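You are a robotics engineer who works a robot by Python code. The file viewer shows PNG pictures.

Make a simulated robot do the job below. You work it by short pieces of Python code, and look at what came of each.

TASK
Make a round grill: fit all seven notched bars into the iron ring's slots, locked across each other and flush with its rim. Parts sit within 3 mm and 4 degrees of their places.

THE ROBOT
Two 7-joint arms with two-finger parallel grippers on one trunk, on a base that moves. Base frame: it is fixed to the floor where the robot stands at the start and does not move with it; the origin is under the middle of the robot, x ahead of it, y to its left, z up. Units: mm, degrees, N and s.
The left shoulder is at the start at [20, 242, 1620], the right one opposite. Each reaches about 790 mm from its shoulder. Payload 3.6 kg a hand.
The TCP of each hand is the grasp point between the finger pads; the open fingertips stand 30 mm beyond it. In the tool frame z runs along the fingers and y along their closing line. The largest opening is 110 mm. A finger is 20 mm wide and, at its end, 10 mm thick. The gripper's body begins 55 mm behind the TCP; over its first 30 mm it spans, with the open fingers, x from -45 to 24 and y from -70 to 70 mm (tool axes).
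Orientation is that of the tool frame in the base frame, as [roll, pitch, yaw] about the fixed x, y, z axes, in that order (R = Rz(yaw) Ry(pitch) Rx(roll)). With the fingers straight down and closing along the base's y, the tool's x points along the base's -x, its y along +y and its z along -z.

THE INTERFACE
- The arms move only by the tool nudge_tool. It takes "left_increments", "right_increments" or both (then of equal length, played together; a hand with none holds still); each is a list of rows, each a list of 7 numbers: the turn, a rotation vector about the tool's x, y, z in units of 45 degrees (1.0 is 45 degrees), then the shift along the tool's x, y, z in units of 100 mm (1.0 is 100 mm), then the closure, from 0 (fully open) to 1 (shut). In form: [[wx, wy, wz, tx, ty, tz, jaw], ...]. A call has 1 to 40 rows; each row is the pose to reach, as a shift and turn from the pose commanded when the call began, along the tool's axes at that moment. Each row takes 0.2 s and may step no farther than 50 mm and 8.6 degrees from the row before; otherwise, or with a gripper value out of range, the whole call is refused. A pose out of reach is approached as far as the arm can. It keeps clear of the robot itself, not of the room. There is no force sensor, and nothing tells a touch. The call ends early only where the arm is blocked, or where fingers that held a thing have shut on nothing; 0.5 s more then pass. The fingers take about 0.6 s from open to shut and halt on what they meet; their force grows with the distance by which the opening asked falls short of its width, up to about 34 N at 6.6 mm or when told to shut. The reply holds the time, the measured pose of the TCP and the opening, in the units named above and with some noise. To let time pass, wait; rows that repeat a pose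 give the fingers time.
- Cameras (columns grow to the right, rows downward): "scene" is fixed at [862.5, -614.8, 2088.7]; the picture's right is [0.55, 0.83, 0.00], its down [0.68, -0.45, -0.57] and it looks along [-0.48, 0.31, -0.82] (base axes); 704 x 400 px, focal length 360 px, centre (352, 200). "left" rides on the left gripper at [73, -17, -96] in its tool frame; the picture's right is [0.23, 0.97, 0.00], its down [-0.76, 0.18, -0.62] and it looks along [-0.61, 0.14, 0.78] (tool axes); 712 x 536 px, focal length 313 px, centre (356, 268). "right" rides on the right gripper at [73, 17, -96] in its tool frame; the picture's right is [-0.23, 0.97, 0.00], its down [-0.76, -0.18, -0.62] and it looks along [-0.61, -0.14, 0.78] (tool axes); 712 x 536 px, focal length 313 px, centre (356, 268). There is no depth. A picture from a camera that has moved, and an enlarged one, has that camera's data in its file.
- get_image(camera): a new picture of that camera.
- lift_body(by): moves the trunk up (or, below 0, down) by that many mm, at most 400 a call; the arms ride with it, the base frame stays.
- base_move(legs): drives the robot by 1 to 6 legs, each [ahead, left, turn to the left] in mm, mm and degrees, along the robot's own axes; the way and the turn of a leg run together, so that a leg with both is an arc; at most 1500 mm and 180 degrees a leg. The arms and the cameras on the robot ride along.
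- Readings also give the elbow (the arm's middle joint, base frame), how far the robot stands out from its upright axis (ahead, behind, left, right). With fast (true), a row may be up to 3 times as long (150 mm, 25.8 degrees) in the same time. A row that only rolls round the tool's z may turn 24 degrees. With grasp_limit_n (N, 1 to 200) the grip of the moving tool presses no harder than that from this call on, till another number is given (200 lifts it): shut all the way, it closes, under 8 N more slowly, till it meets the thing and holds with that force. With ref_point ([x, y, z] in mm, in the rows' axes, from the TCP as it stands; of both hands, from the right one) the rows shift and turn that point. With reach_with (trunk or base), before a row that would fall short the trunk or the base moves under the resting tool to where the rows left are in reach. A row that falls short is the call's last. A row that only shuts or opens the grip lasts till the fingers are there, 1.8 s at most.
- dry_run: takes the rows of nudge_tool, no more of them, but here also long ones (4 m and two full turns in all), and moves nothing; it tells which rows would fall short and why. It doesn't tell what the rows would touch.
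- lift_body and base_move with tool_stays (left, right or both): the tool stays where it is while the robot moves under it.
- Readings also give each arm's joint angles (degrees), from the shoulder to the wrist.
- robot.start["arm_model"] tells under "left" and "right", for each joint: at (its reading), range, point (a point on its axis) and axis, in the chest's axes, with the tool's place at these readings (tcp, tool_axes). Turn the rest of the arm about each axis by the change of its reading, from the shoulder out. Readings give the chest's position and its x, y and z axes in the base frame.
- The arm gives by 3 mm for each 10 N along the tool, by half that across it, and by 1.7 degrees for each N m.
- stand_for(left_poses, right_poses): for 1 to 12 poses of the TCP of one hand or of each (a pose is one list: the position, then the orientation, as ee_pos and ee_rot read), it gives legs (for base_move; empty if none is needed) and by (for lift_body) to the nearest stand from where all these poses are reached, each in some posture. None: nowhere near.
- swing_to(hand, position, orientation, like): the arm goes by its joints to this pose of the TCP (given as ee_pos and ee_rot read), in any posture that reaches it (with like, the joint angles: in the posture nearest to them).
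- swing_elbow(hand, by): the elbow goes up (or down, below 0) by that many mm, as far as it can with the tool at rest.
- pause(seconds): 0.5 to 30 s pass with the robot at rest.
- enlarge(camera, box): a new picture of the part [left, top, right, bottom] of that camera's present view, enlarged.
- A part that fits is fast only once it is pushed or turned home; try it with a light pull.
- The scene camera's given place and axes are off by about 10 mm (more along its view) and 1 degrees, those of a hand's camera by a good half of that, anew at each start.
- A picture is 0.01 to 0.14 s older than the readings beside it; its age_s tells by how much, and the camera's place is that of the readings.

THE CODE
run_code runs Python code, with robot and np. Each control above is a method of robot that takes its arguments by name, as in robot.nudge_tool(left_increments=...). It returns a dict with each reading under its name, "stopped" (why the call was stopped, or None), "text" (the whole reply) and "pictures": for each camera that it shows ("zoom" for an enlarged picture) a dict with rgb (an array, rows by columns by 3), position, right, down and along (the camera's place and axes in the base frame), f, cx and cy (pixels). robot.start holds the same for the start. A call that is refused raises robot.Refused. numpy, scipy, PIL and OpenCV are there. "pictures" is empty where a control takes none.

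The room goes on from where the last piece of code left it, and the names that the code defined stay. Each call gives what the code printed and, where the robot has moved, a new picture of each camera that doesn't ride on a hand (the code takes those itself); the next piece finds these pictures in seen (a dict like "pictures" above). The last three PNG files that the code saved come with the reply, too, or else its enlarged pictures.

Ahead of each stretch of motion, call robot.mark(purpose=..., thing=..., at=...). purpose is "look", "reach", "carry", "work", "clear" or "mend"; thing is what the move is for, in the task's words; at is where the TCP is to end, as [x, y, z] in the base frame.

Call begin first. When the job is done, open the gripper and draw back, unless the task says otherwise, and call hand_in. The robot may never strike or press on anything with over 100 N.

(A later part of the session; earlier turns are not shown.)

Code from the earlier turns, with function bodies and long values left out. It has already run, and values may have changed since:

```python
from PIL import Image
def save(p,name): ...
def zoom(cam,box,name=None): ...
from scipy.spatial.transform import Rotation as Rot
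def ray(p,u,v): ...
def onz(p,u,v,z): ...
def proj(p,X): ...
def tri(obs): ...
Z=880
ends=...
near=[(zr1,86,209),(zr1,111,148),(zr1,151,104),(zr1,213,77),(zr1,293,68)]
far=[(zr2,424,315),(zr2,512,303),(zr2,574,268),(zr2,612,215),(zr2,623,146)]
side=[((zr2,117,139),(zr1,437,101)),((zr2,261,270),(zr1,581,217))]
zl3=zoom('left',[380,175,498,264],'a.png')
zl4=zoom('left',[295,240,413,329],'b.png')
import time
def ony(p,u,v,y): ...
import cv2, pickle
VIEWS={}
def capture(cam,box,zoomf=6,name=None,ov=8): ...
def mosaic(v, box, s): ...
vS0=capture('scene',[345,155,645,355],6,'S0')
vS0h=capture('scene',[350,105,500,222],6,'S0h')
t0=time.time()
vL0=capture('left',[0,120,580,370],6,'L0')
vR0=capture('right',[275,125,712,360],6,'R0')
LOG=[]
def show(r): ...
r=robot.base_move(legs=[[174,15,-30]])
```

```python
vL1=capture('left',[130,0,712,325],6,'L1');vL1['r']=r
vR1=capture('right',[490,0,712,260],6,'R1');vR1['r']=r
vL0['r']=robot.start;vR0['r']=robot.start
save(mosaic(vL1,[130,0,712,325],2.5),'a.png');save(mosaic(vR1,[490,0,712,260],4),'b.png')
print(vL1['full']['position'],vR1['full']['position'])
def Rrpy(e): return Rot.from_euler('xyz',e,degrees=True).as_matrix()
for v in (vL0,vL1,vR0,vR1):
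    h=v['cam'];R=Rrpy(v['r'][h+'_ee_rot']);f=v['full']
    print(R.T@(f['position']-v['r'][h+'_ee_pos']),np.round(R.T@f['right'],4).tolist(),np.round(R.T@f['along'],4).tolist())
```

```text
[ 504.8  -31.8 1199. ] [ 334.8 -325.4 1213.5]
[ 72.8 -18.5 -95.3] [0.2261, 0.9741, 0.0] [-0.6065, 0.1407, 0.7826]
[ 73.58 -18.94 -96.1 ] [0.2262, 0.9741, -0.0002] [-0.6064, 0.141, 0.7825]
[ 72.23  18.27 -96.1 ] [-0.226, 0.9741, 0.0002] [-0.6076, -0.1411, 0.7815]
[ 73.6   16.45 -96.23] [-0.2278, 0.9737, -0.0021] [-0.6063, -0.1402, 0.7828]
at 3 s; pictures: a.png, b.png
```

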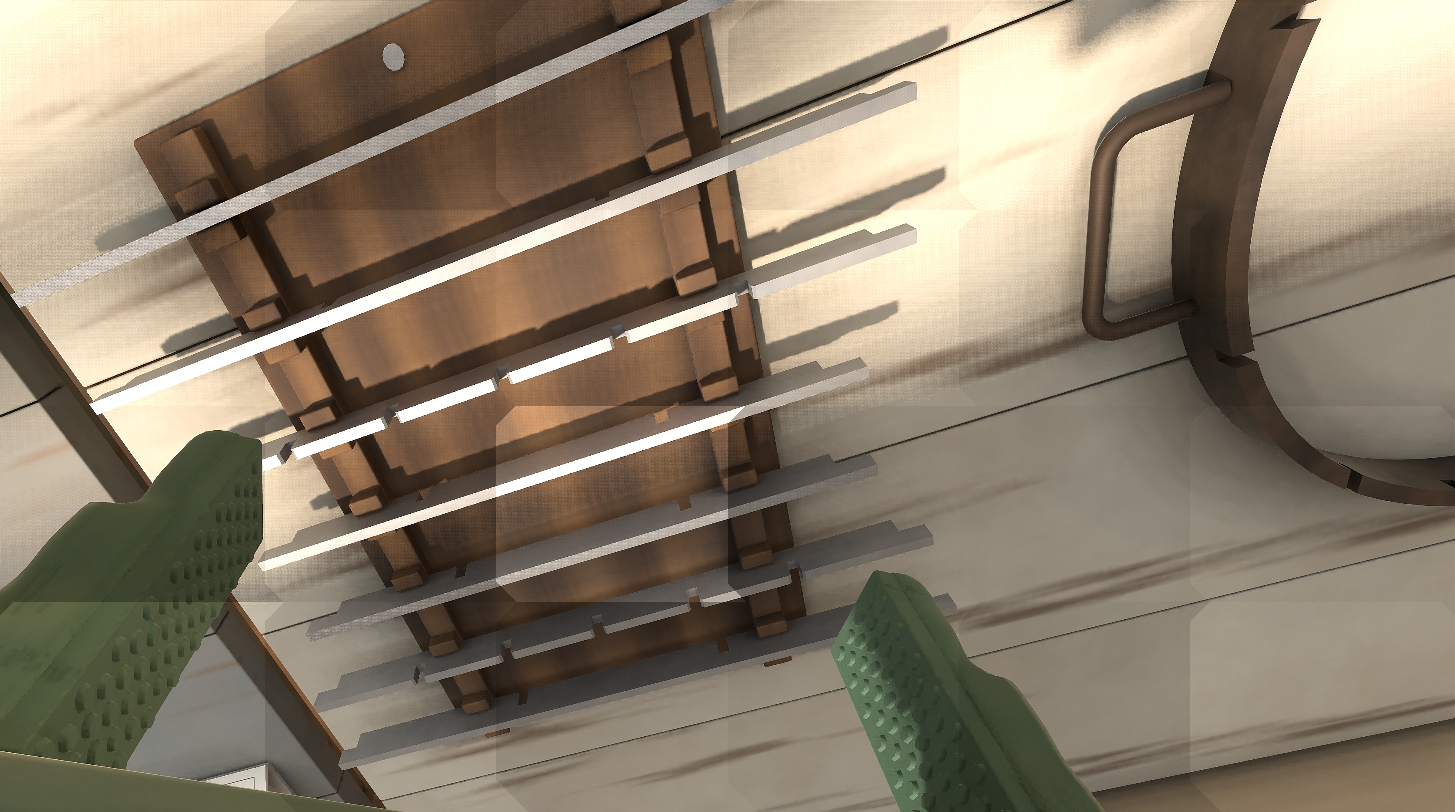

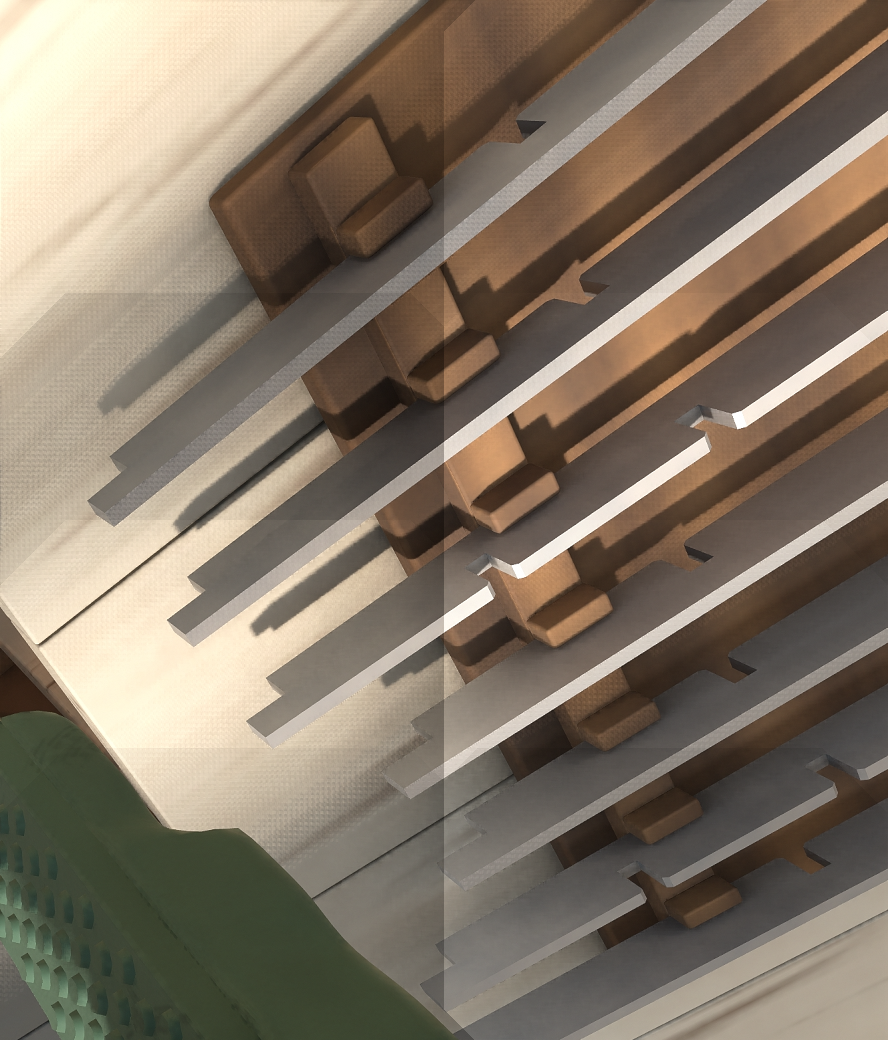

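```python
src=r'''
import numpy as np, cv2
from scipy.spatial.transform import Rotation as Rot
from scipy import ndimage as ndi
from scipy.optimize import least_squares
def rv(v): return Rot.from_rotvec(np.radians(v)).as_matrix()
def logr(R): return np.degrees(Rot.from_matrix(R).as_rotvec())
def Rrpy(e): return Rot.from_euler('xyz',e,degrees=True).as_matrix()
def rpy(R): return Rot.from_matrix(R).as_euler('xyz',degrees=True)
def ortho(M):
    U,_,Vt=np.linalg.svd(M);return U@Vt
def nominal(cam):
    sg=1 if cam=='left' else -1
    ri=np.array([0.2265*sg,0.974,0]);al=np.array([-0.6067,0.141*sg,0.7823])
    return ortho(np.stack([ri,np.cross(al,ri),al],1)),np.array([73.05,-17.0*sg,-96.0])
def picpose(p): return ortho(np.stack([p['right'],p['down'],p['along']],1)),np.array(p['position'],float)
def pic_tcp(v):
    Rc,pc=picpose(v['full']);Rm,pm=nominal(v['cam']);R=Rc@Rm.T
    return R,pc-R@pm
def read_tcp(v):
    if 'tcp0' not in v:
        R,p=pic_tcp(v)
        if 'r' in v:
            h=v['cam'];R2=Rrpy(v['r'][h+'_ee_rot']);p2=np.array(v['r'][h+'_ee_pos'])
            R=ortho(R+R2);p=(p+p2)/2
        v['tcp0']=(R,p)
    return v['tcp0']
def tcp_of(P,v):
    R,p=read_tcp(v);d=P['v_'+v['name']]
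    return rv(d[3:])@R,p+d[:3]
def mount(P,cam):
    Rm,pm=nominal(cam);d=P['c_'+cam]
    return rv(d[3:])@Rm,pm+d[:3]
def campose(P,v):
    if v['cam']=='scene':
        R,p=picpose(v['full']);d=P['c_scene'];return rv(d[3:])@R,p+d[:3]
    R,p=tcp_of(P,v);Rm,pm=mount(P,v['cam'])
    return R@Rm,p+R@pm
def nproj(cp,X):
    Y=(X-cp[1])@cp[0];return Y[...,:2]/Y[...,2:3]
def pose6(q): return Rrpy(q[3:]),np.array(q[:3])
'''
open('geo.py','w').write(src); exec(src)
KIND={1:'M',2:'M',3:'C',4:'S',5:'S',6:'C',7:'L'}
P={'c_scene':np.zeros(6),'c_left':np.zeros(6),'c_right':np.zeros(6)}
for n in('L0','L1','R0','R1'):P['v_'+n]=np.zeros(6)
for k,(a,b) in ends.items():
    A=onz(*a,Z);B=onz(*b,Z);P['bar%d'%k]=np.r_[(A+B)/2,0,0,92.]
P['len']=np.array([338.,295,343,357]);KI={'C':0,'S':1,'M':2,'L':3}
P['bdim']=np.array([5.,20,10,13]) # thickness,height,tab height,tab length
P['ring']=np.array([600.,376,880,0,0,2]);P['rdim']=np.array([169.,177,52,59,6,10,40]) # Ri,Ro,pitch,carrier off,slot w,slot depth,height
P['dot']=np.array([465.,-87,850])
MS={'S0':(375,170,6),'R0':(275,125,3.3),'L1':(130,0,2.5),'R1':(490,0,4),'L0':(0,120,2.5)}
pts=[]
def addp(vn,uv,fn,pic=None):
    if pic is None:
        l,t,s=MS[vn];f=VIEWS[vn]['full'];xy=np.array([(l+uv[0]/s-f['cx'])/f['f'],(t+uv[1]/s-f['cy'])/f['f']])
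    else: xy=np.array([(uv[0]-pic['cx'])/pic['f'],(uv[1]-pic['cy'])/pic['f']])
    pts.append((vn,xy,fn))
def bp(k,e,side,lev=0,inn=0):
    def fn(P):
        R,p=pose6(P['bar%d'%k]);th,h,tb,tl=P['bdim'];L=P['len'][KI[KIND[k]]]
        return p+R@np.array([e*(L/2-inn*tl),side*th/2,-[0,tb,h][lev]])
    return fn
for k,(a,b) in {1:((22,648),(441,355)),2:((71,707),(493,406)),3:((124,769),(542,461)),4:((206,811),(572,533)),5:((259,878),(627,592)),6:((284,970),(708,630)),7:((328,1052),(780,681))}.items():
    addp('S0',a,bp(k,-1,0));addp('S0',b,bp(k,1,0))
for vn,uv in dict(S0=(211,491),R0=(581,214),L1=(393,57),L0=(259,103)).items(): addp(vn,uv,lambda P:P['dot'])
for vn,L in {'R0':[((184,407),1,-1,-1),((181,396),1,-1,1),((182,382),1,-1,1,1),((209,375),1,-1,1,1,1),((211,359),1,-1,1,2,1),((1098,193),1,1,-1),((1099,180),1,1,1),((1079,167),1,1,1,1),((1046,175),1,1,1,1,1),((1026,163),1,1,1,2,1),((217,488),2,-1,-1),((1072,302),2,1,-1),((252,560),3,-1,-1),((324,619),4,-1,-1)],
 'L1':[((20,307),1,-1,-1),((97,414),2,-1,-1),((916,98),2,1,-1),((916,242),3,1,-1),((263,571),4,-1,-1),((868,378),4,1,-1),((877,472),5,1,-1),((933,544),6,1,-1),((342,770),7,-1,-1)],
 'R1':[((114,525),1,-1,-1),((194,645),2,-1,-1),((272,747),3,-1,-1),((409,798),4,-1,-1),((464,889),5,-1,-1)],
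 'L0':[((618,243),1,1,-1),((620,320),2,1,-1),((616,386),3,1,-1),((578,438),4,1,-1)]}.items():
    for e in L: addp(vn,e[0],bp(*e[1:]))
def rp(kind,j,e,rad):
    def fn(P):
        R,p=pose6(P['ring']);Ri,Ro,pi,c=P['rdim'][:4];rr=Ri+(Ro-Ri)*rad
        if kind=='x': y=j*pi;x=e*np.sqrt(rr*rr-y*y)
        else: x=j*c;y=e*np.sqrt(rr*rr-x*x)
        return p+R@np.array([x,y,0])
    return fn
for j in range(5):
    addp('S0',near[j][1:],rp('x',j-2,-1,.5),near[j][0]);addp('S0',far[j][1:],rp('x',j-2,1,.5),far[j][0])
for j,(a,b) in zip((-1,1),side):
    addp('S0',a[1:],rp('y',j,-1,.5),a[0]);addp('S0',b[1:],rp('y',j,1,.5),b[0])
for j,uv in zip((-2,-1,0),[(105,350),(382,281),(631,289)]): addp('L0',uv,rp('x',j,-1,0),zl3)
addp('L0',(298,185),rp('y',-1,-1,0),zl4);addp('L0',(232,519),rp('y',1,-1,0),zl4)
addp('L1',(1256,358),rp('y',1,-1,0));addp('L1',(1354,480),rp('x',-2,1,.5));addp('R0',(1326,486),rp('y',1,-1,0))
def priors(P,free):
    out=[]
    for k in free:
        if k=='c_scene': out.append(P[k]/np.r_[[12]*3,[1]*3])
        elif k.startswith('c_'): out.append(P[k]/np.r_[[5]*3,[.6]*3])
        elif k.startswith('v_'): out.append(P[k]/np.r_[[.5]*3,[.05]*3])
        elif k.startswith('bar'): out.append(np.array([P[k][3]/1.,P[k][4]/.01]))
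        elif k.startswith('ring'): out.append(P[k][3:5]/.003)
    bz=[P[k][2] for k in free if k.startswith('bar')]
    if len(bz)>1: out.append((np.array(bz)-np.mean(bz))/.03)
    return np.concatenate(out)
def pack(P,free): return np.concatenate([P[k] for k in free])
def unpack(P,free,x):
    Q=dict(P);i=0
    for k in free: n=len(P[k]);Q[k]=x[i:i+n].copy();i+=n
    return Q
free=list(P)
def res(x):
    Q=unpack(P,free,x);cps={n:campose(Q,VIEWS[n]) for n in MS}
    return np.concatenate([(nproj(cps[vn],fn(Q))-xy)/0.001 for vn,xy,fn in pts]+[priors(Q,free)])
s=least_squares(res,pack(P,free),loss='soft_l1',f_scale=2);P=unpack(P,free,s.x)
for k in P: print(k,P[k])
print(np.abs(s.fun).max(),np.sqrt(np.mean(s.fun**2)))
```

```text
code16:77: RuntimeWarning: invalid value encountered in sqrt
  if kind=='x': y=j*pi;x=e*np.sqrt(rr*rr-y*y)
code16:78: RuntimeWarning: invalid value encountered in sqrt
  else: x=j*c;y=e*np.sqrt(rr*rr-x*x)
c_scene [10.84  0.19 -4.87 -0.3  -0.65  0.01]
c_left [ 1.56  1.09  0.36 -0.02 -0.08  0.07]
c_right [ 3.25 -0.48 -1.13 -0.07  0.01  0.47]
v_L0 [ 0.25 -0.29  0.23 -0.01 -0.04  0.03]
v_L1 [-0.08  0.41 -0.23  0.03  0.02 -0.03]
v_R0 [-0.3   0.23 -0.02  0.01  0.01  0.02]
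v_R1 [ 0.11 -0.35  0.03 -0.01 -0.01 -0.02]
bar1 [511.69 -89.76 861.29  -0.35   0.    92.04]
bar2 [557.55 -88.13 861.3   -0.01   0.    92.07]
bar3 [603.63 -86.6  861.29   0.    -0.    92.05]
bar4 [650.12 -84.96 861.3   -0.06   0.    92.11]
bar5 [695.56 -83.16 861.29   0.02   0.    92.21]
bar6 [741.99 -81.51 861.3   -0.02  -0.    92.01]
bar7 [788.35 -79.93 861.3   -0.04   0.    92.13]
len [340.05 294.99 345.4  359.51]
bdim [ 4.91 23.95 11.63 11.61]
ring [622.22 379.51 854.53   0.     0.     2.32]
rdim [169.94 177.08  51.91  60.03  12.03 -81.49  12.78]
dot [489.37 -91.06 829.52]
3.471141868149272 0.59778541852568
at 3 s; pictures: none, as the robot has not moved
```

```python
src2=r'''
def notches(P,k):
    return np.arange(-2,3)*P['rdim'][2] if KIND[k]=='C' else np.array([-1,1])*P['rdim'][3]
def bar_profile(P,k):
    th,h,tb,tl=P['bdim'];L=P['len'][KI[KIND[k]]]/2;tl=P['tab'][KI[KIND[k]]];w,d,c=P['ndim'];w=w/2
    top=[(-L,0)];bot=[(L,0),(L,-tb),(L-tl,-tb),(L-tl,-h)]
    if KIND[k]=='C':
        for s in notches(P,k): top+=[(s-w-c,0),(s-w,-c),(s-w,-d),(s+w,-d),(s+w,-c),(s+w+c,0)]
    else:
        for s in notches(P,k)[::-1]: bot+=[(s+w+c,-h),(s+w,-h+c),(s+w,-h+d),(s-w,-h+d),(s-w,-h+c),(s-w-c,-h)]
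    return np.array(top+bot+[(-L+tl,-h),(-L+tl,-tb),(-L,-tb)])
def bar_segs(P,k):
    pr=bar_profile(P,k);th=P['bdim'][0];n=len(pr)
    a=np.c_[pr[:,0],np.full(n,th/2),pr[:,1]];b=a*[1,-1,1]
    return np.vstack([a,b,a]),np.vstack([np.roll(a,-1,0),np.roll(b,-1,0),b])
def bar_inside(P,k,X,e=0.12):
    th,h,tb,_=P['bdim'];L=P['len'][KI[KIND[k]]]/2;tl=P['tab'][KI[KIND[k]]];w,d,c=P['ndim']
    s,t,z=X[...,0],X[...,1],X[...,2]
    m=(abs(t)<th/2-e)&(z<-e)&(((z>-tb+e)&(abs(s)<L-e))|((z>-h+e)&(abs(s)<L-tl-e)))
    if m.any():
        ss=s[m];zz=-z[m] if KIND[k]=='C' else z[m]+h
        ds=np.abs(ss[:,None]-notches(P,k)).min(1)
        m[m]=~((zz<d+e)&(ds<w/2+e+np.maximum(0,c-zz)))
    return m
def ring_slots(P):
    # list of (angle-ordered) slots: for each the two walls, each wall its inner and outer xy
    Ri,Ro,pi,c,w,d,H=P['rdim'];out=[]
    def xs(y,e): return [np.array([e*np.sqrt(r*r-y*y),y]) for r in (Ri,Ro)]
    def ys(x,e): return [np.array([x,e*np.sqrt(r*r-x*x)]) for r in (Ri,Ro)]
    for j in range(-2,3): out.append([xs(j*pi-w/2,1),xs(j*pi+w/2,1)])
    for j in (1,-1): out.append([ys(j*c+w/2,1),ys(j*c-w/2,1)])
    o=np.array(out)
    return np.concatenate([o,-o])
NARC=[8,8,8,8,16,20,16]*2
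def ring_segs(P):
    Ri,Ro,pi,c,w,d,H=P['rdim'];S=ring_slots(P)
    T=np.concatenate([S,np.zeros(S.shape[:3]+(1,))],-1);D=T-[0,0,d]
    A=[];B=[]
    for a in (0,1):
        A+=[T[:,a,0],D[:,a,0],T[:,a,0],T[:,a,1],D[:,0,a]];B+=[T[:,a,1],D[:,a,1],D[:,a,0],D[:,a,1],D[:,1,a]]
    for q,r in enumerate((Ri,Ro)):
        a0=np.arctan2(S[:,1,q,1],S[:,1,q,0]);a1=np.roll(np.arctan2(S[:,0,q,1],S[:,0,q,0]),-1);da=(a1-a0)%(2*np.pi)
        an=np.concatenate([a0[i]+da[i]*np.arange(NARC[i])/NARC[i] for i in range(14)]);st=np.repeat(da/np.array(NARC),NARC)
        for z in (0,-H):
            A.append(np.c_[r*np.cos(an),r*np.sin(an),np.full(len(an),z)]);B.append(np.c_[r*np.cos(an+st),r*np.sin(an+st),np.full(len(an),z)])
    return np.vstack(A),np.vstack(B)
def ring_inside(P,X,e=0.15):
    Ri,Ro,pi,c,w,d,H=P['rdim'];x,y,z=X[...,0],X[...,1],X[...,2];r=np.hypot(x,y)
    m=(r>Ri+e)&(r<Ro-e)&(z<-e)&(z>-H)
    if m.any():
        sl=(np.abs(y[m][:,None]-np.arange(-2,3)*pi).min(1)<w/2+e)|(np.abs(np.abs(x[m])-c)<w/2+e)
        m[m]=~(sl&(z[m]>-d-e))
    return m
def segs(P,o): return ring_segs(P) if o==0 else bar_segs(P,o)
def objpose(P,v,key):
    R,p=pose6(P[key])
    if key.startswith('hand'):
        vv=v if v['cam']=='left' else VIEWS[v['with']]
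        Rt,pt=tcp_of(P,vv);F=np.diag([1.,-1,-1]);return Rt@F@R,pt+Rt@F@p
    if key.startswith('in'):
        Rt,pt=pose6(P[v['objs'][0]]);return Rt@R,pt+Rt@p
    return R,p
BODY={'left':np.array([(0,315),(30,305),(62,275),(125,283),(128,297),(572,364),(572,357),(615,362),(625,385),(690,467),(712,490),(712,536),(0,536)]),
 'right':np.array([(712,370),(683,340),(680,312),(640,288),(590,297),(590,306),(160,371),(155,361),(115,366),(55,470),(0,536),(712,536)])}
def samples(P,v,objs=None,step=22):
    cp=campose(P,v);f=v['tiles'][0]['f'];fu=v['full'];out={}
    poses={o:objpose(P,v,key) for o,key in v['objs'].items()}
    H,W=fu['rgb'].shape[:2]
    mask=np.zeros((H,W),'uint8')
    if v['cam'] in BODY: cv2.fillPoly(mask,[BODY[v['cam']]],1)
    im=cv2.GaussianBlur(np.asarray(fu['rgb'],'f4'),(0,0),.7)
    g=((im[...,1]>im[...,0]*1.05+1)&(im[...,1]>im[...,2]*1.05)).astype('uint8')
    mask|=cv2.dilate(cv2.morphologyEx(g,cv2.MORPH_OPEN,np.ones((3,3),'uint8')),np.ones((3,3),'uint8'))
    for o in (objs if objs is not None else v['objs']):
        if o not in poses: continue
        R,p=poses[o];A,B=segs(P,o);A=A@R.T+p;B=B@R.T+p
        ln=np.linalg.norm(B-A,axis=1);dist=np.maximum(np.linalg.norm((A+B)/2-cp[1],axis=1),150)
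        n=np.maximum(1,np.round(ln/dist*f/step)).astype(int);n=np.where(ln>15,np.maximum(1,n//2),n)
        idx=np.repeat(np.arange(len(A)),n);fr=np.concatenate([(np.arange(m)+.5)/m for m in n])
        X=A[idx]+(B-A)[idx]*fr[:,None];dX=(B-A)[idx]/n[idx][:,None]/2
        ok=((X-cp[1])@cp[0][:,2])>30
        uv=nproj(cp,X)*fu['f']+[fu['cx'],fu['cy']]
        ok&=(uv[:,0]>1)&(uv[:,0]<W-1)&(uv[:,1]>1)&(uv[:,1]<H-1)
        ok[ok]=mask[uv[ok,1].astype(int),uv[ok,0].astype(int)]==0
        idx,fr,X,dX=idx[ok],fr[ok],X[ok],dX[ok]
        if not len(X): continue
        d=cp[1]-X;d/=np.linalg.norm(d,axis=1)[:,None]
        ts=np.r_[np.arange(.5,8,.5),np.arange(8,110,1.5)]
        Y=X[:,None]+d[:,None]*ts[None,:,None];vis=np.ones(len(X),bool)
        for o2,(R2,p2) in poses.items():
            Yl=(Y-p2)@R2
            vis&=~(ring_inside(P,Yl) if o2==0 else bar_inside(P,o2,Yl)).any(1)
        idx,fr,X,dX=idx[vis],fr[vis],X[vis],dX[vis]
        if not len(X): continue
        xy=nproj(cp,X);t=(nproj(cp,X+dX)-nproj(cp,X-dX))/2;hl=np.linalg.norm(t,axis=1);t=t/hl[:,None]
        k=hl*f>2.5
        out[o]=dict(idx=idx[k],fr=fr[k],xy=xy[k],t=t[k],hl=hl[k]*f)
    return out
def measure(P,v,rng=6,objs=None,thr=4.0):
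    S=samples(P,v,objs);M={}
    for o,s in S.items():
        xy,t=s['xy'],s['t'];n=np.c_[-t[:,1],t[:,0]];N=len(xy)
        if N==0: continue
        marg=[]
        for p in v['tiles']:
            a=xy*p['f']+[p['cx'],p['cy']];h,w=p['rgb'].shape[:2]
            marg.append(np.minimum(np.minimum(a[:,0],w-a[:,0]),np.minimum(a[:,1],h-a[:,1])))
        marg=np.array(marg);bi=marg.argmax(0);good=marg.max(0)>rng+6
        off=np.zeros(N);stg=np.zeros(N)
        us=np.arange(-rng-3,rng+3.01,.5)
        for i,p in enumerate(v['tiles']):
            k=np.where(good&(bi==i))[0]
            if not len(k): continue
            a=xy[k]*p['f']+[p['cx'],p['cy']]-.5
            ws=np.linspace(-1,1,9)[None]*np.minimum(s['hl'][k]*.65,9)[:,None]
            G=a[:,None,None]+n[k][:,None,None]*us[None,:,None,None]+t[k][:,None,None]*ws[:,None,:,None]
            G=G.reshape(len(k),-1,2).astype('f4')
            im=np.asarray(p['rgb'],'f4')
            pr=cv2.remap(im,G[...,0],G[...,1],cv2.INTER_LINEAR,borderMode=cv2.BORDER_REPLICATE).reshape(len(k),len(us),9,3).mean(2)
            g=np.linalg.norm(ndi.gaussian_filter1d(pr,1.6,axis=1,order=1,mode='nearest'),axis=2)*2
            pk=(g>=np.roll(g,1,1))&(g>np.roll(g,-1,1))&(np.abs(us)<=rng)[None]&(g>thr)
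            sc=np.where(pk,np.sqrt(g)*np.exp(-.5*(us/(rng*.7))**2)[None],0);j=np.clip(sc.argmax(1),1,len(us)-2);ar=np.arange(len(k))
            g0,g1,g2=g[ar,j-1],g[ar,j],g[ar,j+1]
            off[k]=us[j]+.5*np.clip(.5*(g0-g2)/(g0-2*g1+g2-1e-9),-1,1);stg[k]=np.where(sc.max(1)>0,g1,0)
        k=stg>0;f=v['tiles'][0]['f']
        M[o]=dict(idx=s['idx'][k],fr=s['fr'][k],n=n[k],xy=(xy+n*off[:,None]/f)[k],w=np.clip(stg[k]/12,.3,1),off=off[k],N=int(good.sum()))
    v['M']=M;return M
def vres(P,v,cache,parts=False):
    cp=campose(P,v);f=v['tiles'][0]['f'];out={}
    for o,m in v['M'].items():
        if o not in cache: cache[o]=segs(P,o)
        A,B=cache[o];R,p=objpose(P,v,v['objs'][o]);i=m['idx']
        X=(A[i]+(B[i]-A[i])*m['fr'][:,None])@R.T+p
        out[o]=((nproj(cp,X)-m['xy'])*m['n']).sum(1)*f*(1 if parts else m['w'])
    return out if parts else (np.concatenate(list(out.values())) if out else np.zeros(0))
def pack(P,free): return np.concatenate([P[k] for k in free])
def unpack(P,free,x):
    Q=dict(P);i=0
    for k in free: n=len(P[k]);Q[k]=x[i:i+n].copy();i+=n
    return Q
SHAPE=('len','tab','bdim','ndim','rdim')
def deps(v):
    d={'c_'+v['cam'],'v_'+v['name'],*v['objs'].values(),*SHAPE}
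    if 'with' in v: d.add('v_'+v['with'])
    return d
def solve(P,vs,free,sig=1.5,it=4,prior=None,fs=1.0):
    prior=prior or priors
    x=pack(P,free);x0=x.copy();keys=[k for k in free for _ in P[k]]
    for _ in range(it):
        Q=unpack(P,free,x);c0={};r0=[vres(Q,v,c0) for v in vs];p0=prior(Q,free)
        ofs=np.cumsum([0]+[len(r) for r in r0]);J=np.zeros((ofs[-1],len(x)));Jp=np.zeros((len(p0),len(x)))
        for i,k in enumerate(keys):
            x1=x.copy();x1[i]+=1e-3;Q1=unpack(P,free,x1);c={} if k in SHAPE else c0
            for j,v in enumerate(vs):
                if k in deps(v): J[ofs[j]:ofs[j+1],i]=(vres(Q1,v,c)-r0[j])/1e-3
            Jp[:,i]=(prior(Q1,free)-p0)/1e-3
        r=np.concatenate(r0);w=1/(1+(r/fs)**2)/sig**2
        Hm=J.T@(J*w[:,None])+Jp.T@Jp+np.eye(len(x))*1e-2
        x=x-np.linalg.solve(Hm,J.T@(w*r)+Jp.T@p0+1e-2*(x-x0))
    Q=unpack(P,free,x);sd=unpack(P,free,np.sqrt(np.diag(np.linalg.inv(Hm))))
    return Q,{k:sd[k] for k in free}
def report(P,vs):
    for v in vs:
        pr=vres(P,v,{},True)
        print(v['name'],' '.join('%s:%d/%d %.2f %d%%'%(o,len(r),v['M'][o]['N'],np.median(abs(r)),100*np.mean(abs(r)<1.5)) for o,r in pr.items() if len(r)))
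def overlay(P,v,box,s,name,objs=None,gam=1.0):
    q=mosaic(v,box,s);im=q['rgb'].copy()
    if gam!=1: im=(255*(im/255.)**gam).astype('uint8')
    for o,m in samples(P,v,objs).items():
        a=m['xy']*q['f']+[q['cx'],q['cy']]-.5;d=m['t']*(m['hl']/v['tiles'][0]['f']*q['f']*.5)[:,None]
        for p0,p1 in zip(a-d,a+d): cv2.line(im,tuple(np.round(p0*16).astype(int).tolist()),tuple(np.round(p1*16).astype(int).tolist()),(0,255,255) if o==0 else (255,0,0),1,cv2.LINE_AA,4)
    Image.fromarray(im).save(name)
'''
open('edge.py','w').write(src2); exec(src2)
P['rdim']=np.array([169.94,177.08,51.91,60.03,6,12,36.]);P['ndim']=np.array([6.,12,1.5]);P['tab']=np.array([12.,14,12,11])
STATE={0:'ring',**{k:'bar%d'%k for k in KIND}}
vs=[VIEWS[n] for n in ('S0','L0','R0','L1','R1')]
for v in vs: v['objs']=dict(STATE)
overlay(P,vS0,[465,170,585,270],12,'a.png',gam=.7);overlay(P,vL0,[295,190,570,340],5,'b.png',gam=.8);overlay(P,vR1,[500,20,712,230],5,'c.png')
```

```text
at 3 s; pictures: a.png, b.png, c.png
```

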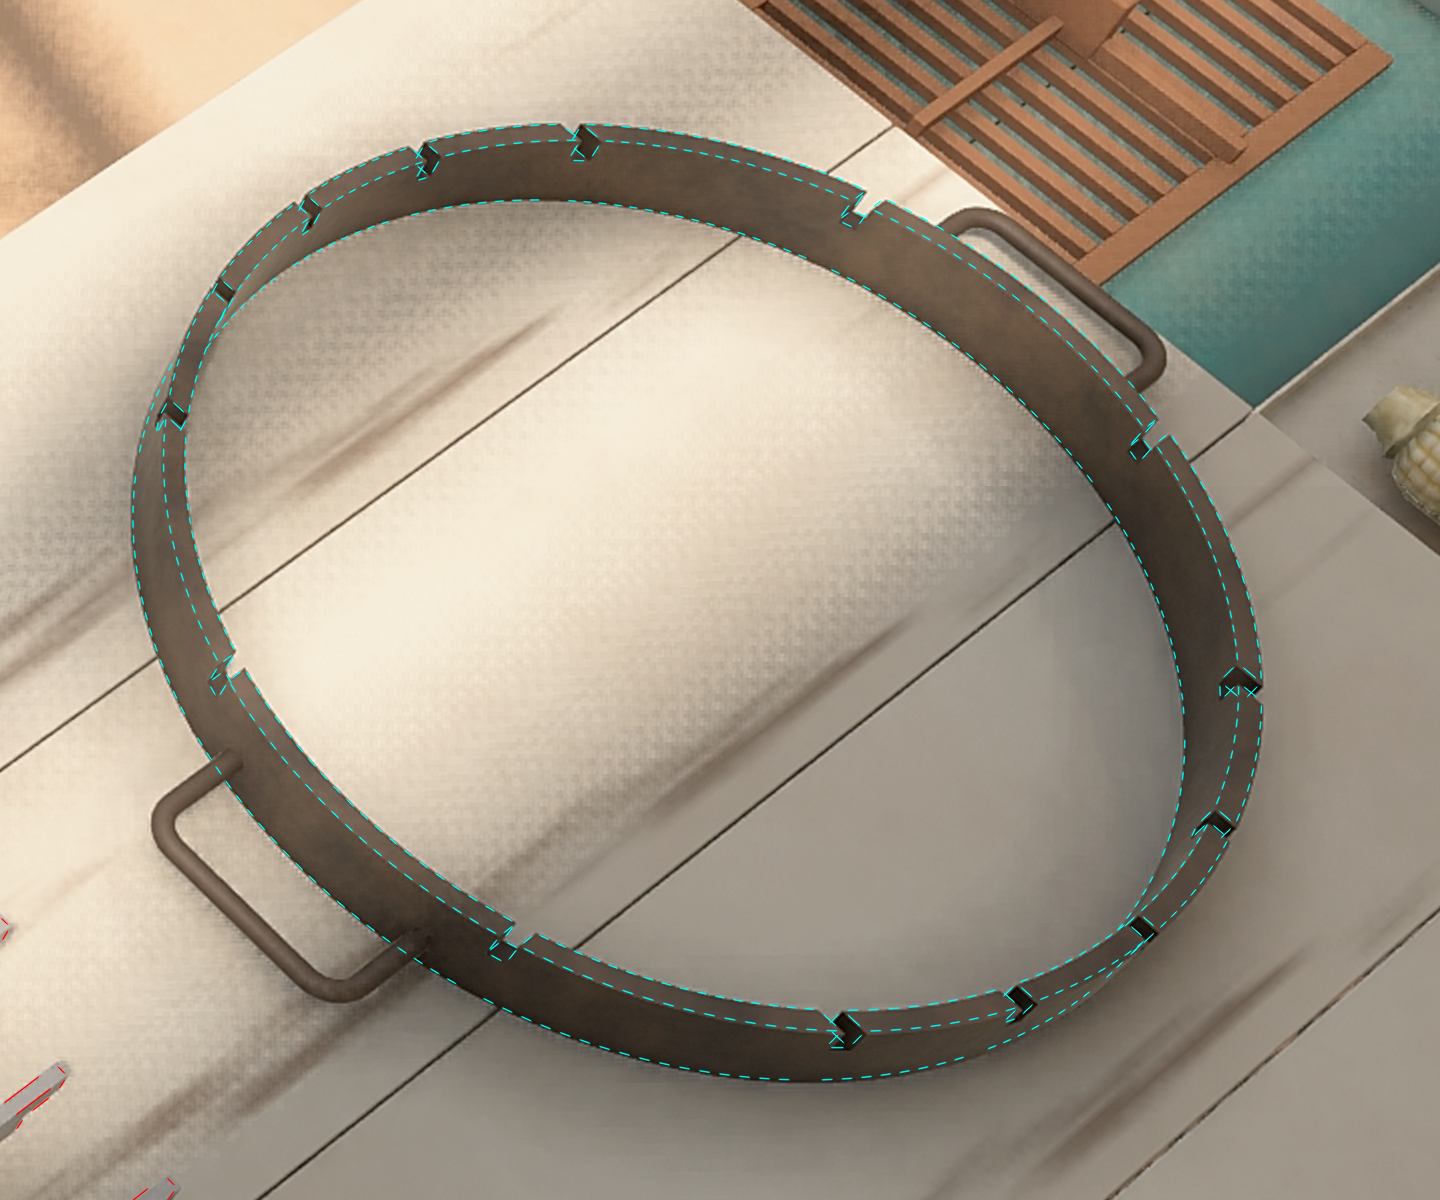

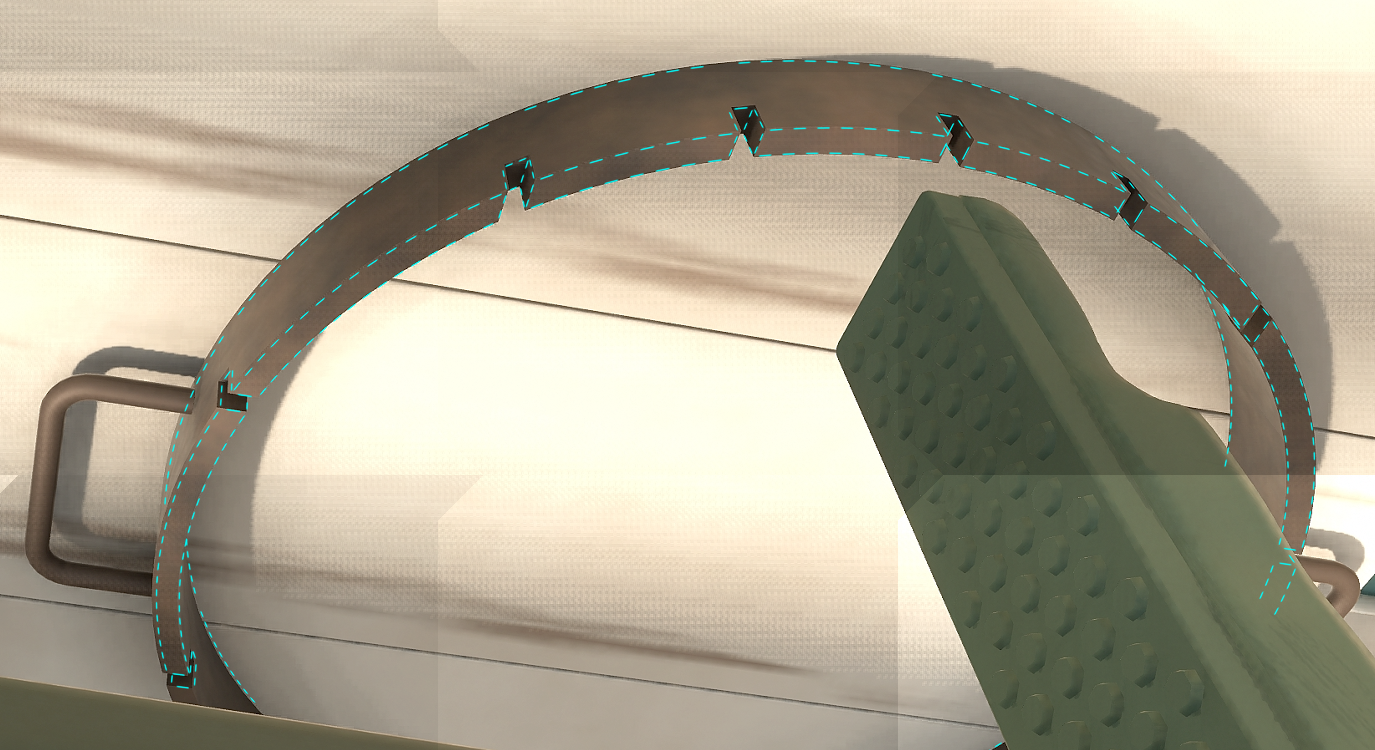

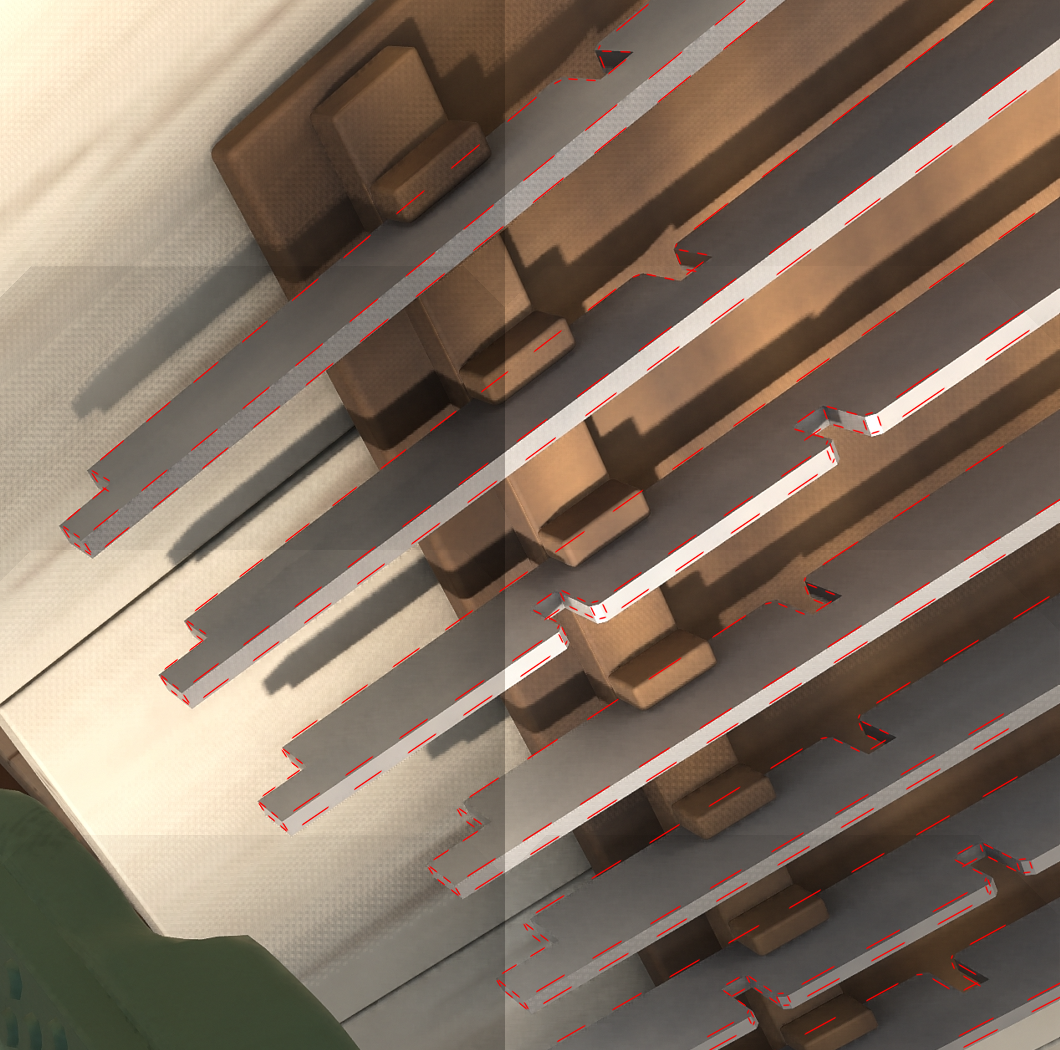

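```python
free=[k for k in P if k!='dot']
t0=time.time()
for rng in (7,4,3):
    for v in vs: measure(P,v,rng)
    P,sd=solve(P,vs,free,it=3,fs=rng/4)
report(P,vs);print(time.time()-t0)
for k in free: print(k,P[k],'  +-',sd[k])
```

```text
S0 0:570/596 0.10 98% 1:50/53 0.12 94% 2:53/53 0.11 86% 3:83/83 0.28 75% 4:43/44 0.15 86% 5:39/44 0.13 89% 6:78/82 0.17 89% 7:51/53 0.30 80%
L0 0:319/355 0.09 99% 1:70/86 0.09 100% 2:68/72 0.08 97% 3:84/102 0.07 92% 4:58/69 0.07 96% 5:22/31 0.06 100% 6:2/2 0.13 100%
R0 0:142/150 0.08 99% 1:104/107 0.09 99% 2:91/93 0.10 100% 3:128/134 0.09 97% 4:76/77 0.12 97% 5:73/78 0.06 100% 6:26/28 0.04 96%
L1 0:156/168 0.10 99% 1:116/116 0.15 100% 2:146/146 0.07 99% 3:187/192 0.08 96% 4:121/124 0.06 98% 5:114/120 0.05 98% 6:179/185 0.06 98% 7:111/115 0.05 98%
R1 1:57/59 0.12 100% 2:61/64 0.08 100% 3:80/83 0.09 100% 4:46/48 0.12 100% 5:39/44 0.06 100% 6:62/70 0.08 95% 7:28/29 0.14 100%
3.358173131942749
c_scene [ 7.57 -7.55 -8.65  0.07 -0.77 -0.05]   +- [3.05 3.01 3.92 0.04 0.05 0.19]
c_left [ 1.71  2.22 -0.26 -0.   -0.02 -0.04]   +- [1.9  1.87 2.28 0.04 0.04 0.2 ]
c_right [ 3.9   1.84 -1.05  0.07 -0.11  0.48]   +- [1.22 1.22 2.29 0.04 0.04 0.2 ]
v_L0 [ 0.11  0.01  0.51 -0.   -0.02  0.06]   +- [0.43 0.43 0.36 0.04 0.04 0.04]
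v_L1 [-0.11  0.08 -0.51  0.01  0.02 -0.06]   +- [0.43 0.43 0.36 0.04 0.04 0.04]
v_R0 [-0.2  -0.06  0.31 -0.02  0.01  0.07]   +- [0.43 0.43 0.38 0.04 0.04 0.04]
v_R1 [ 0.18 -0.01 -0.3   0.01 -0.02 -0.08]   +- [0.43 0.43 0.38 0.04 0.04 0.04]
bar1 [511.73 -89.08 862.46  -0.21  -0.    92.19]   +- [1.76 1.78 2.44 0.09 0.01 0.19]
bar2 [557.84 -87.32 862.46  -0.09   0.    92.19]   +- [1.88 1.91 2.44 0.1  0.01 0.19]
bar3 [603.93 -85.55 862.46  -0.09   0.    92.19]   +- [2.   2.04 2.44 0.13 0.01 0.19]
bar4 [650.02 -83.78 862.46  -0.05   0.    92.19]   +- [2.13 2.17 2.44 0.17 0.01 0.19]
bar5 [696.11 -82.02 862.46  -0.03  -0.    92.19]   +- [2.26 2.31 2.44 0.2  0.01 0.2 ]
bar6 [742.2  -80.26 862.46  -0.01   0.    92.2 ]   +- [2.4  2.45 2.44 0.23 0.01 0.2 ]
bar7 [788.28 -78.49 862.46   0.    -0.    92.19]   +- [2.53 2.59 2.44 0.28 0.01 0.2 ]
len [339.9  295.31 344.98 358.97]   +- [1.13 0.98 1.14 1.23]
bdim [ 5.12 24.12 12.05 11.61]   +- [ 0.03  0.1   0.1  10.  ]
ring [622.18 381.72 854.4   -0.     0.     2.19]   +- [2.99 2.97 2.45 0.   0.   0.19]
rdim [170.38 178.42  52.14  60.16   5.77  12.01  36.03]   +- [0.56 0.59 0.17 0.2  0.08 0.19 0.14]
ndim [ 5.75 12.35  1.21]   +- [0.05 0.09 0.04]
tab [12.2  15.57 11.79  9.84]   +- [0.1  0.1  0.09 0.4 ]
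at 3 s; pictures: none, as the robot has not moved
```

```python
robot.mark(purpose='reach',thing='first notched carrier bar in the rack',at=[604,-86,871])
r=robot.lift_body(by=-250,tool_stays='both'); show(r)
if r['stopped'] is None and r['left_ee_pos'][2]>1090 and r['right_ee_pos'][2]>1100:
    r=robot.lift_body(by=-130); show(r)
save(robot.get_image(camera='left')['pictures']['left'],'l.png')
```

```text
clock: 4.4
left_ee_pos: [577.4, -49.4, 1102.2]
left_ee_rot: [180.0, 0.0, 150.3]
left_opening: 109.9
left_joint angles: [6.1, -0.8, -9.3, 93.2, 43.1, -123.3, 52.2]
left_elbow: [353.2, 132.3, 1274.0]
right_ee_pos: [390.8, -376.2, 1117.7]
right_ee_rot: [-179.9, 0.0, 150.3]
right_opening: 109.8
right_joint angles: [5.7, -3.9, -5.8, 96.1, 42.3, -127.8, 51.1]
right_elbow: [128.9, -258.4, 1277.9]
right hand out of reach, approached as far as the arm can: row 1
trunk travel left (down, up): [-696.0, 67.0]
robot x, y, heading: [168.2, -30.6, -29.9]
stands out: [426.0, 307.0, 296.0, 299.0]
chest position: [168.1, -30.4, 1582.5]
chest axes: [[0.8679, -0.4968, -0.0015], [0.4968, 0.8679, 0.0], [0.0013, -0.0007, 1.0]]
clock: 6.5
left_ee_pos: [578.8, -50.0, 973.4]
left_ee_rot: [180.0, 0.0, 150.3]
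left_opening: 109.9
left_joint angles: [6.0, -0.8, -9.3, 94.0, 43.0, -123.4, 52.3]
left_elbow: [350.5, 131.0, 1146.6]
right_ee_pos: [391.8, -375.6, 988.0]
right_ee_rot: [-179.9, 0.0, 150.3]
right_opening: 109.8
right_joint angles: [5.6, -4.1, -5.7, 96.9, 42.1, -128.1, 51.0]
right_elbow: [130.2, -256.0, 1144.0]
trunk travel left (down, up): [-566.0, 197.0]
robot x, y, heading: [168.2, -30.6, -29.9]
stands out: [426.0, 307.0, 296.0, 299.0]
chest position: [171.0, -33.1, 1452.6]
chest axes: [[0.8678, -0.4967, -0.0118], [0.4968, 0.8679, 0.0], [0.0103, -0.0059, 0.9999]]
at 7 s; pictures: scene, l.png
```

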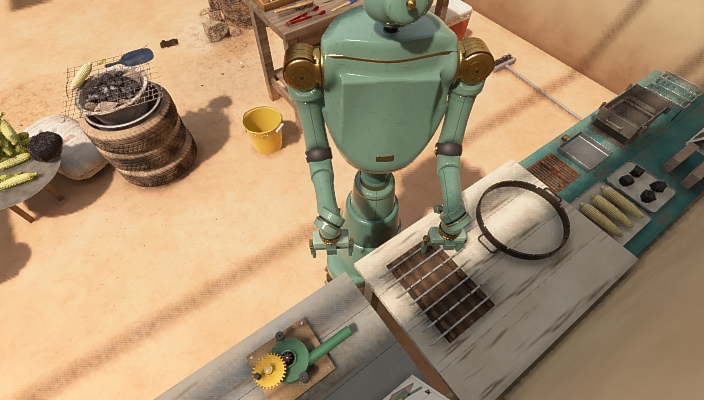

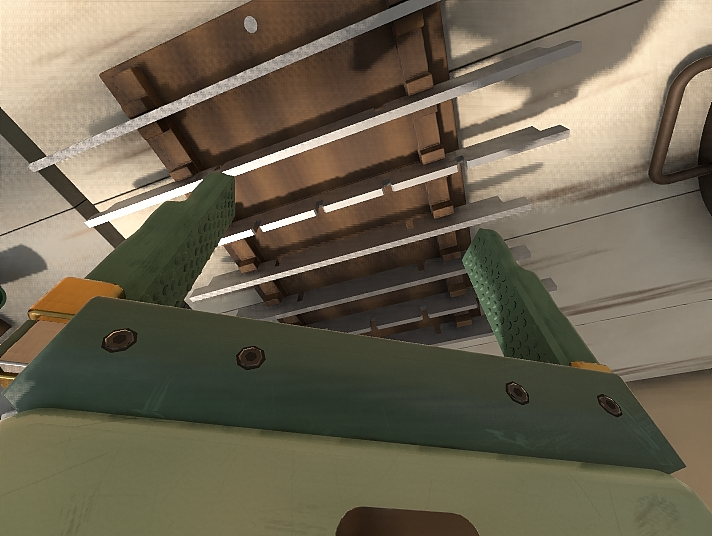

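```python
CUR=r
def addview(name,cam,box,zf=6,rr=None):
    v=capture(cam,box,zf,name);v['objs']=dict(STATE)
    if cam!='scene': v['r']=rr or CUR;P['v_'+name]=np.zeros(6)
    return v
vL2=addview('L2','left',[20,0,712,350],4)
def Rdown(yaw): return Rrpy([180,0,yaw])
def row(R0,p0,R,p,jaw): return [*(logr(R0.T@R)/45),*(R0.T@(np.asarray(p,float)-p0)/100),jaw]
def cur(h='left'): return Rrpy(CUR[h+'_ee_rot']),np.array(CUR[h+'_ee_pos'])
def dry(poses,h='left',dz=0):
    R0,p0=cur(h)
    rows=[[float(x) for x in row(R0,p0,Rdown(y) if np.isscalar(y) else y,np.array(p)+[0,0,dz],0)] for p,y in poses]
    r=robot.dry_run(**{h+'_increments':rows});print(h,dz,r['text'])
dry([([392,-376,988],150.3)],'right',50)
dry([([392,-376,988],150.3)],'right',190)
for dz in (0,100,190):
    dry([([604,-86,920],92),([604,-86,871],92),([604,-86,930],92),([562,379,930],92),([562,379,863],92),([562,379,930],92),([742,-80,930],92),([742,-80,871],92),([788,-78,871],92),([788,-78,930],92),([622,382,930],182),([622,382,863],182)],'left',dz)
```

```text
right 50 every row is in reach
right 190 every row is in reach
left 0 left hand would fall short: row 8, 9, 10 (row 8: the arm is stretched; short by 52.0 mm and 0.0 degrees; another posture of the arm reaches the last pose; with reach_with the robot looks for a place from which the rows are in reach)
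left 100 left hand would fall short: row 9 (row 9: the arm is stretched; short by 15.0 mm and 0.0 degrees; another posture of the arm reaches the last pose; with reach_with the robot looks for a place from which the rows are in reach)
left 190 every row is in reach
at 7 s; pictures: scene, 138_zoom.png, 139_zoom.png, 140_zoom.png
```

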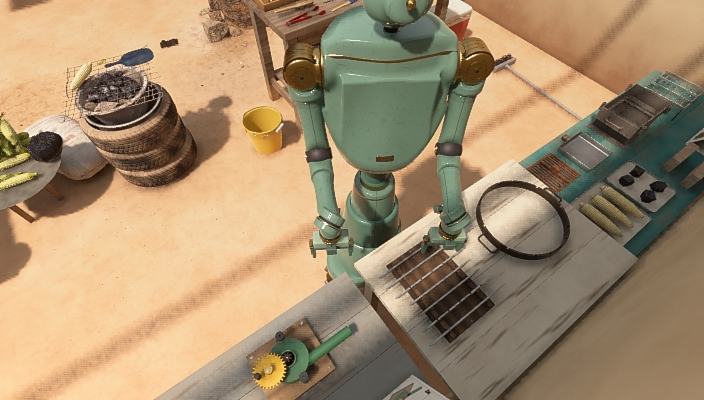

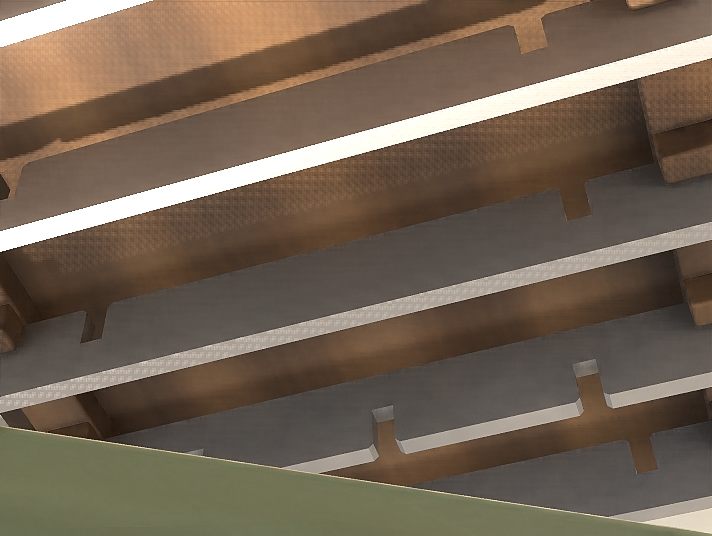

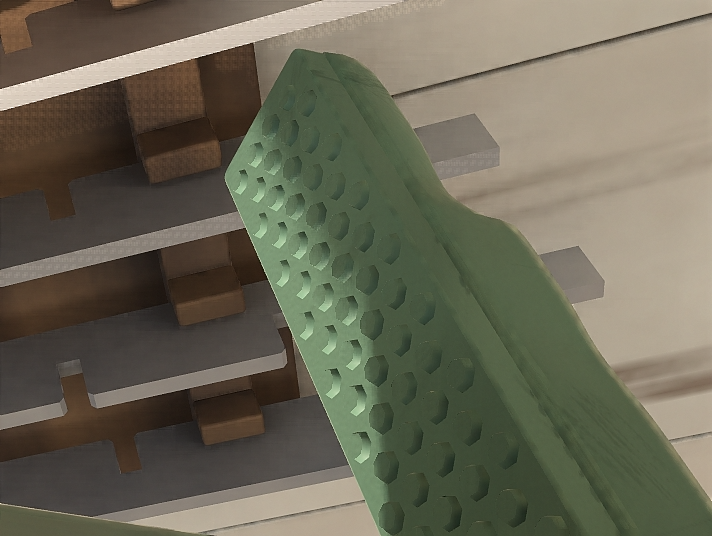

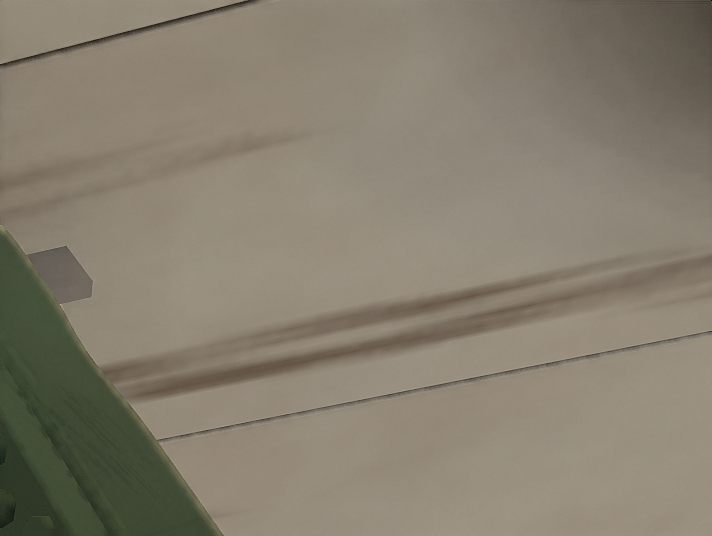

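```python
def fitview(v,free,rngs=(12,7,4,3),objs=None,vs_=None,prior=None):
    global P
    vv=vs_ or [v]
    for rng in rngs:
        for w in vv: measure(P,w,rng,objs)
        P,sd=solve(P,vv,free,it=3,fs=rng/4,prior=prior)
    return sd
fitview(vL2,['v_L2']);vs.append(vL2);free.append('v_L2')
P,sd=solve(P,vs,free,it=3,fs=.75);report(P,[vL2])
for k in('c_left','v_L0','v_L1','v_L2','bar3','ring','rdim'):print(k,P[k],sd[k])
def path(way,n=None,vmax=42,wmax=7.5):
    # way: list of (R,p); smooth ease-in/out along a spline through them
    from scipy.interpolate import PchipInterpolator
    R0=way[0][0];Y=np.array([np.r_[p,logr(R@R0.T)] for R,p in way])
    def cost(Y): d=np.diff(Y,axis=0);return np.maximum(np.linalg.norm(d[:,:3],axis=1)/vmax,np.linalg.norm(d[:,3:],axis=1)/wmax)+1e-9
    u=np.r_[0,np.cumsum(cost(Y))];D=PchipInterpolator(u,Y)(np.linspace(0,u[-1],400));s=np.r_[0,np.cumsum(cost(D))]
    if n is None:
        n=1
        while np.minimum(1,np.minimum(np.arange(1,n+1),np.arange(n,0,-1))/2.5).sum()<s[-1]: n+=1
    w=np.minimum(1,np.minimum(np.arange(1,n+1),np.arange(n,0,-1))/2.5);si=np.cumsum(w)/w.sum()*s[-1]
    Z_=np.stack([np.interp(si,s,D[:,i]) for i in range(6)],1)
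    return [(rv(z[3:])@R0,z[:3]) for z in Z_]
def rows_of(start,poses,jaw):
    j=np.broadcast_to(jaw,len(poses))
    return [[float(x) for x in row(*start,R,p,jj)] for (R,p),jj in zip(poses,j)]
CMD=tcp_of(P,vL2);JAW=0.
def go(poses,jaw=None,extra={},quiet=False):
    global CMD,CUR,JAW
    jaw=JAW if jaw is None else jaw
    r=robot.nudge_tool(left_increments=rows_of(CMD,poses,jaw),**extra);LOG.append(r);CUR=r
    CMD=poses[-1];JAW=float(np.atleast_1d(jaw)[-1]);r['cmd']=CMD
    if quiet and r['stopped'] is None and 'reach' not in r['text']:
        print('t',r['clock'],'pos',r['left_ee_pos'],r['left_ee_rot'],'open',r['left_opening'],'j',r['left_joint angles'],'elbow',r['left_elbow'],'chest',r['chest position'])
    else: print(r['stopped'],r['text'])
    print(' cmd',CMD[1],rpy(CMD[0]),' read-cmd',np.array(r['left_ee_pos'])-CMD[1],logr(Rrpy(r['left_ee_rot'])@CMD[0].T))
    return r
OPEN=1-26/110
b=P['bar3']
robot.mark(purpose='reach',thing='first notched carrier bar in the rack',at=[round(b[0]),round(b[1]),871])
pl=path([CMD,(Rdown(b[5]),np.r_[b[:2],b[2]+58])])
Rr,pr_=cur('right');prr=path([(Rr,pr_),(Rr,np.array([220,-407,930.]))],n=len(pl))
rr=rows_of((Rr,pr_),prr,0.)
print(len(pl),robot.dry_run(left_increments=rows_of(CMD,pl,0),right_increments=rr)['text'])
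r=go(pl,np.minimum(OPEN,np.arange(1,len(pl)+1)*OPEN/6),extra=dict(right_increments=rr))
print(r['pictures'].keys())
save(robot.get_image(camera='left')['pictures']['left'],'l.png')
```

```text
L2 0:15/16 0.07 100% 1:113/113 0.24 100% 2:150/151 0.06 99% 3:148/162 0.08 98% 4:117/121 0.07 99% 5:79/81 0.05 96% 6:79/81 0.06 100% 7:27/28 0.08 96%
c_left [ 1.26  1.25 -0.14  0.01 -0.02 -0.1 ] [1.83 1.66 2.27 0.03 0.04 0.19]
v_L0 [ 0.09  0.31  0.56  0.01 -0.02  0.05] [0.42 0.42 0.32 0.03 0.04 0.03]
v_L1 [ 0.23  0.93 -0.47  0.03  0.01 -0.07] [0.33 0.33 0.32 0.03 0.03 0.03]
v_L2 [-0.47 -1.15 -0.09 -0.02  0.01  0.03] [0.33 0.33 0.37 0.03 0.03 0.03]
bar3 [604.1  -85.59 862.89  -0.09   0.    92.23] [1.77 2.   2.37 0.12 0.01 0.19]
ring [621.99 381.02 854.84  -0.    -0.     2.23] [2.82 2.69 2.38 0.   0.   0.19]
rdim [170.14 178.17  52.06  60.07   5.76  11.99  35.98] [0.46 0.48 0.14 0.17 0.07 0.18 0.12]
10 every row is in reach
None clock: 9.0
left_ee_pos: [603.9, -85.9, 921.0]
left_ee_rot: [-179.8, -0.3, 92.1]
left_opening: 26.1
left_joint angles: [19.1, 9.2, -29.2, 72.2, 48.7, -102.3, -1.9]
left_elbow: [433.0, 138.4, 1164.0]
right_ee_pos: [217.5, -405.7, 929.9]
right_ee_rot: [-180.0, 0.0, 150.3]
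right_opening: 109.8
right_joint angles: [-20.0, 11.4, 1.9, 109.0, 45.5, -107.1, 36.0]
right_elbow: [-33.7, -266.0, 1154.3]
left joints allow a turn about the tool's z of: [180.0, -100.0]
right joints allow a turn about the tool's z of: [50.0, -250.0]
trunk travel left (down, up): [-566.0, 197.0]
robot x, y, heading: [168.2, -30.6, -29.9]
stands out: [468.0, 307.0, 349.0, 371.0]
chest position: [171.0, -33.2, 1452.5]
chest axes: [[0.8678, -0.4967, -0.0119], [0.4967, 0.8679, 0.0001], [0.0103, -0.006, 0.9999]]
 cmd [604.1  -85.59 920.89] [180.     0.    92.23]  read-cmd [-0.2  -0.31  0.11] [ 0.29  0.21 -0.13]
dict_keys([])
at 9 s; pictures: scene, l.png
```

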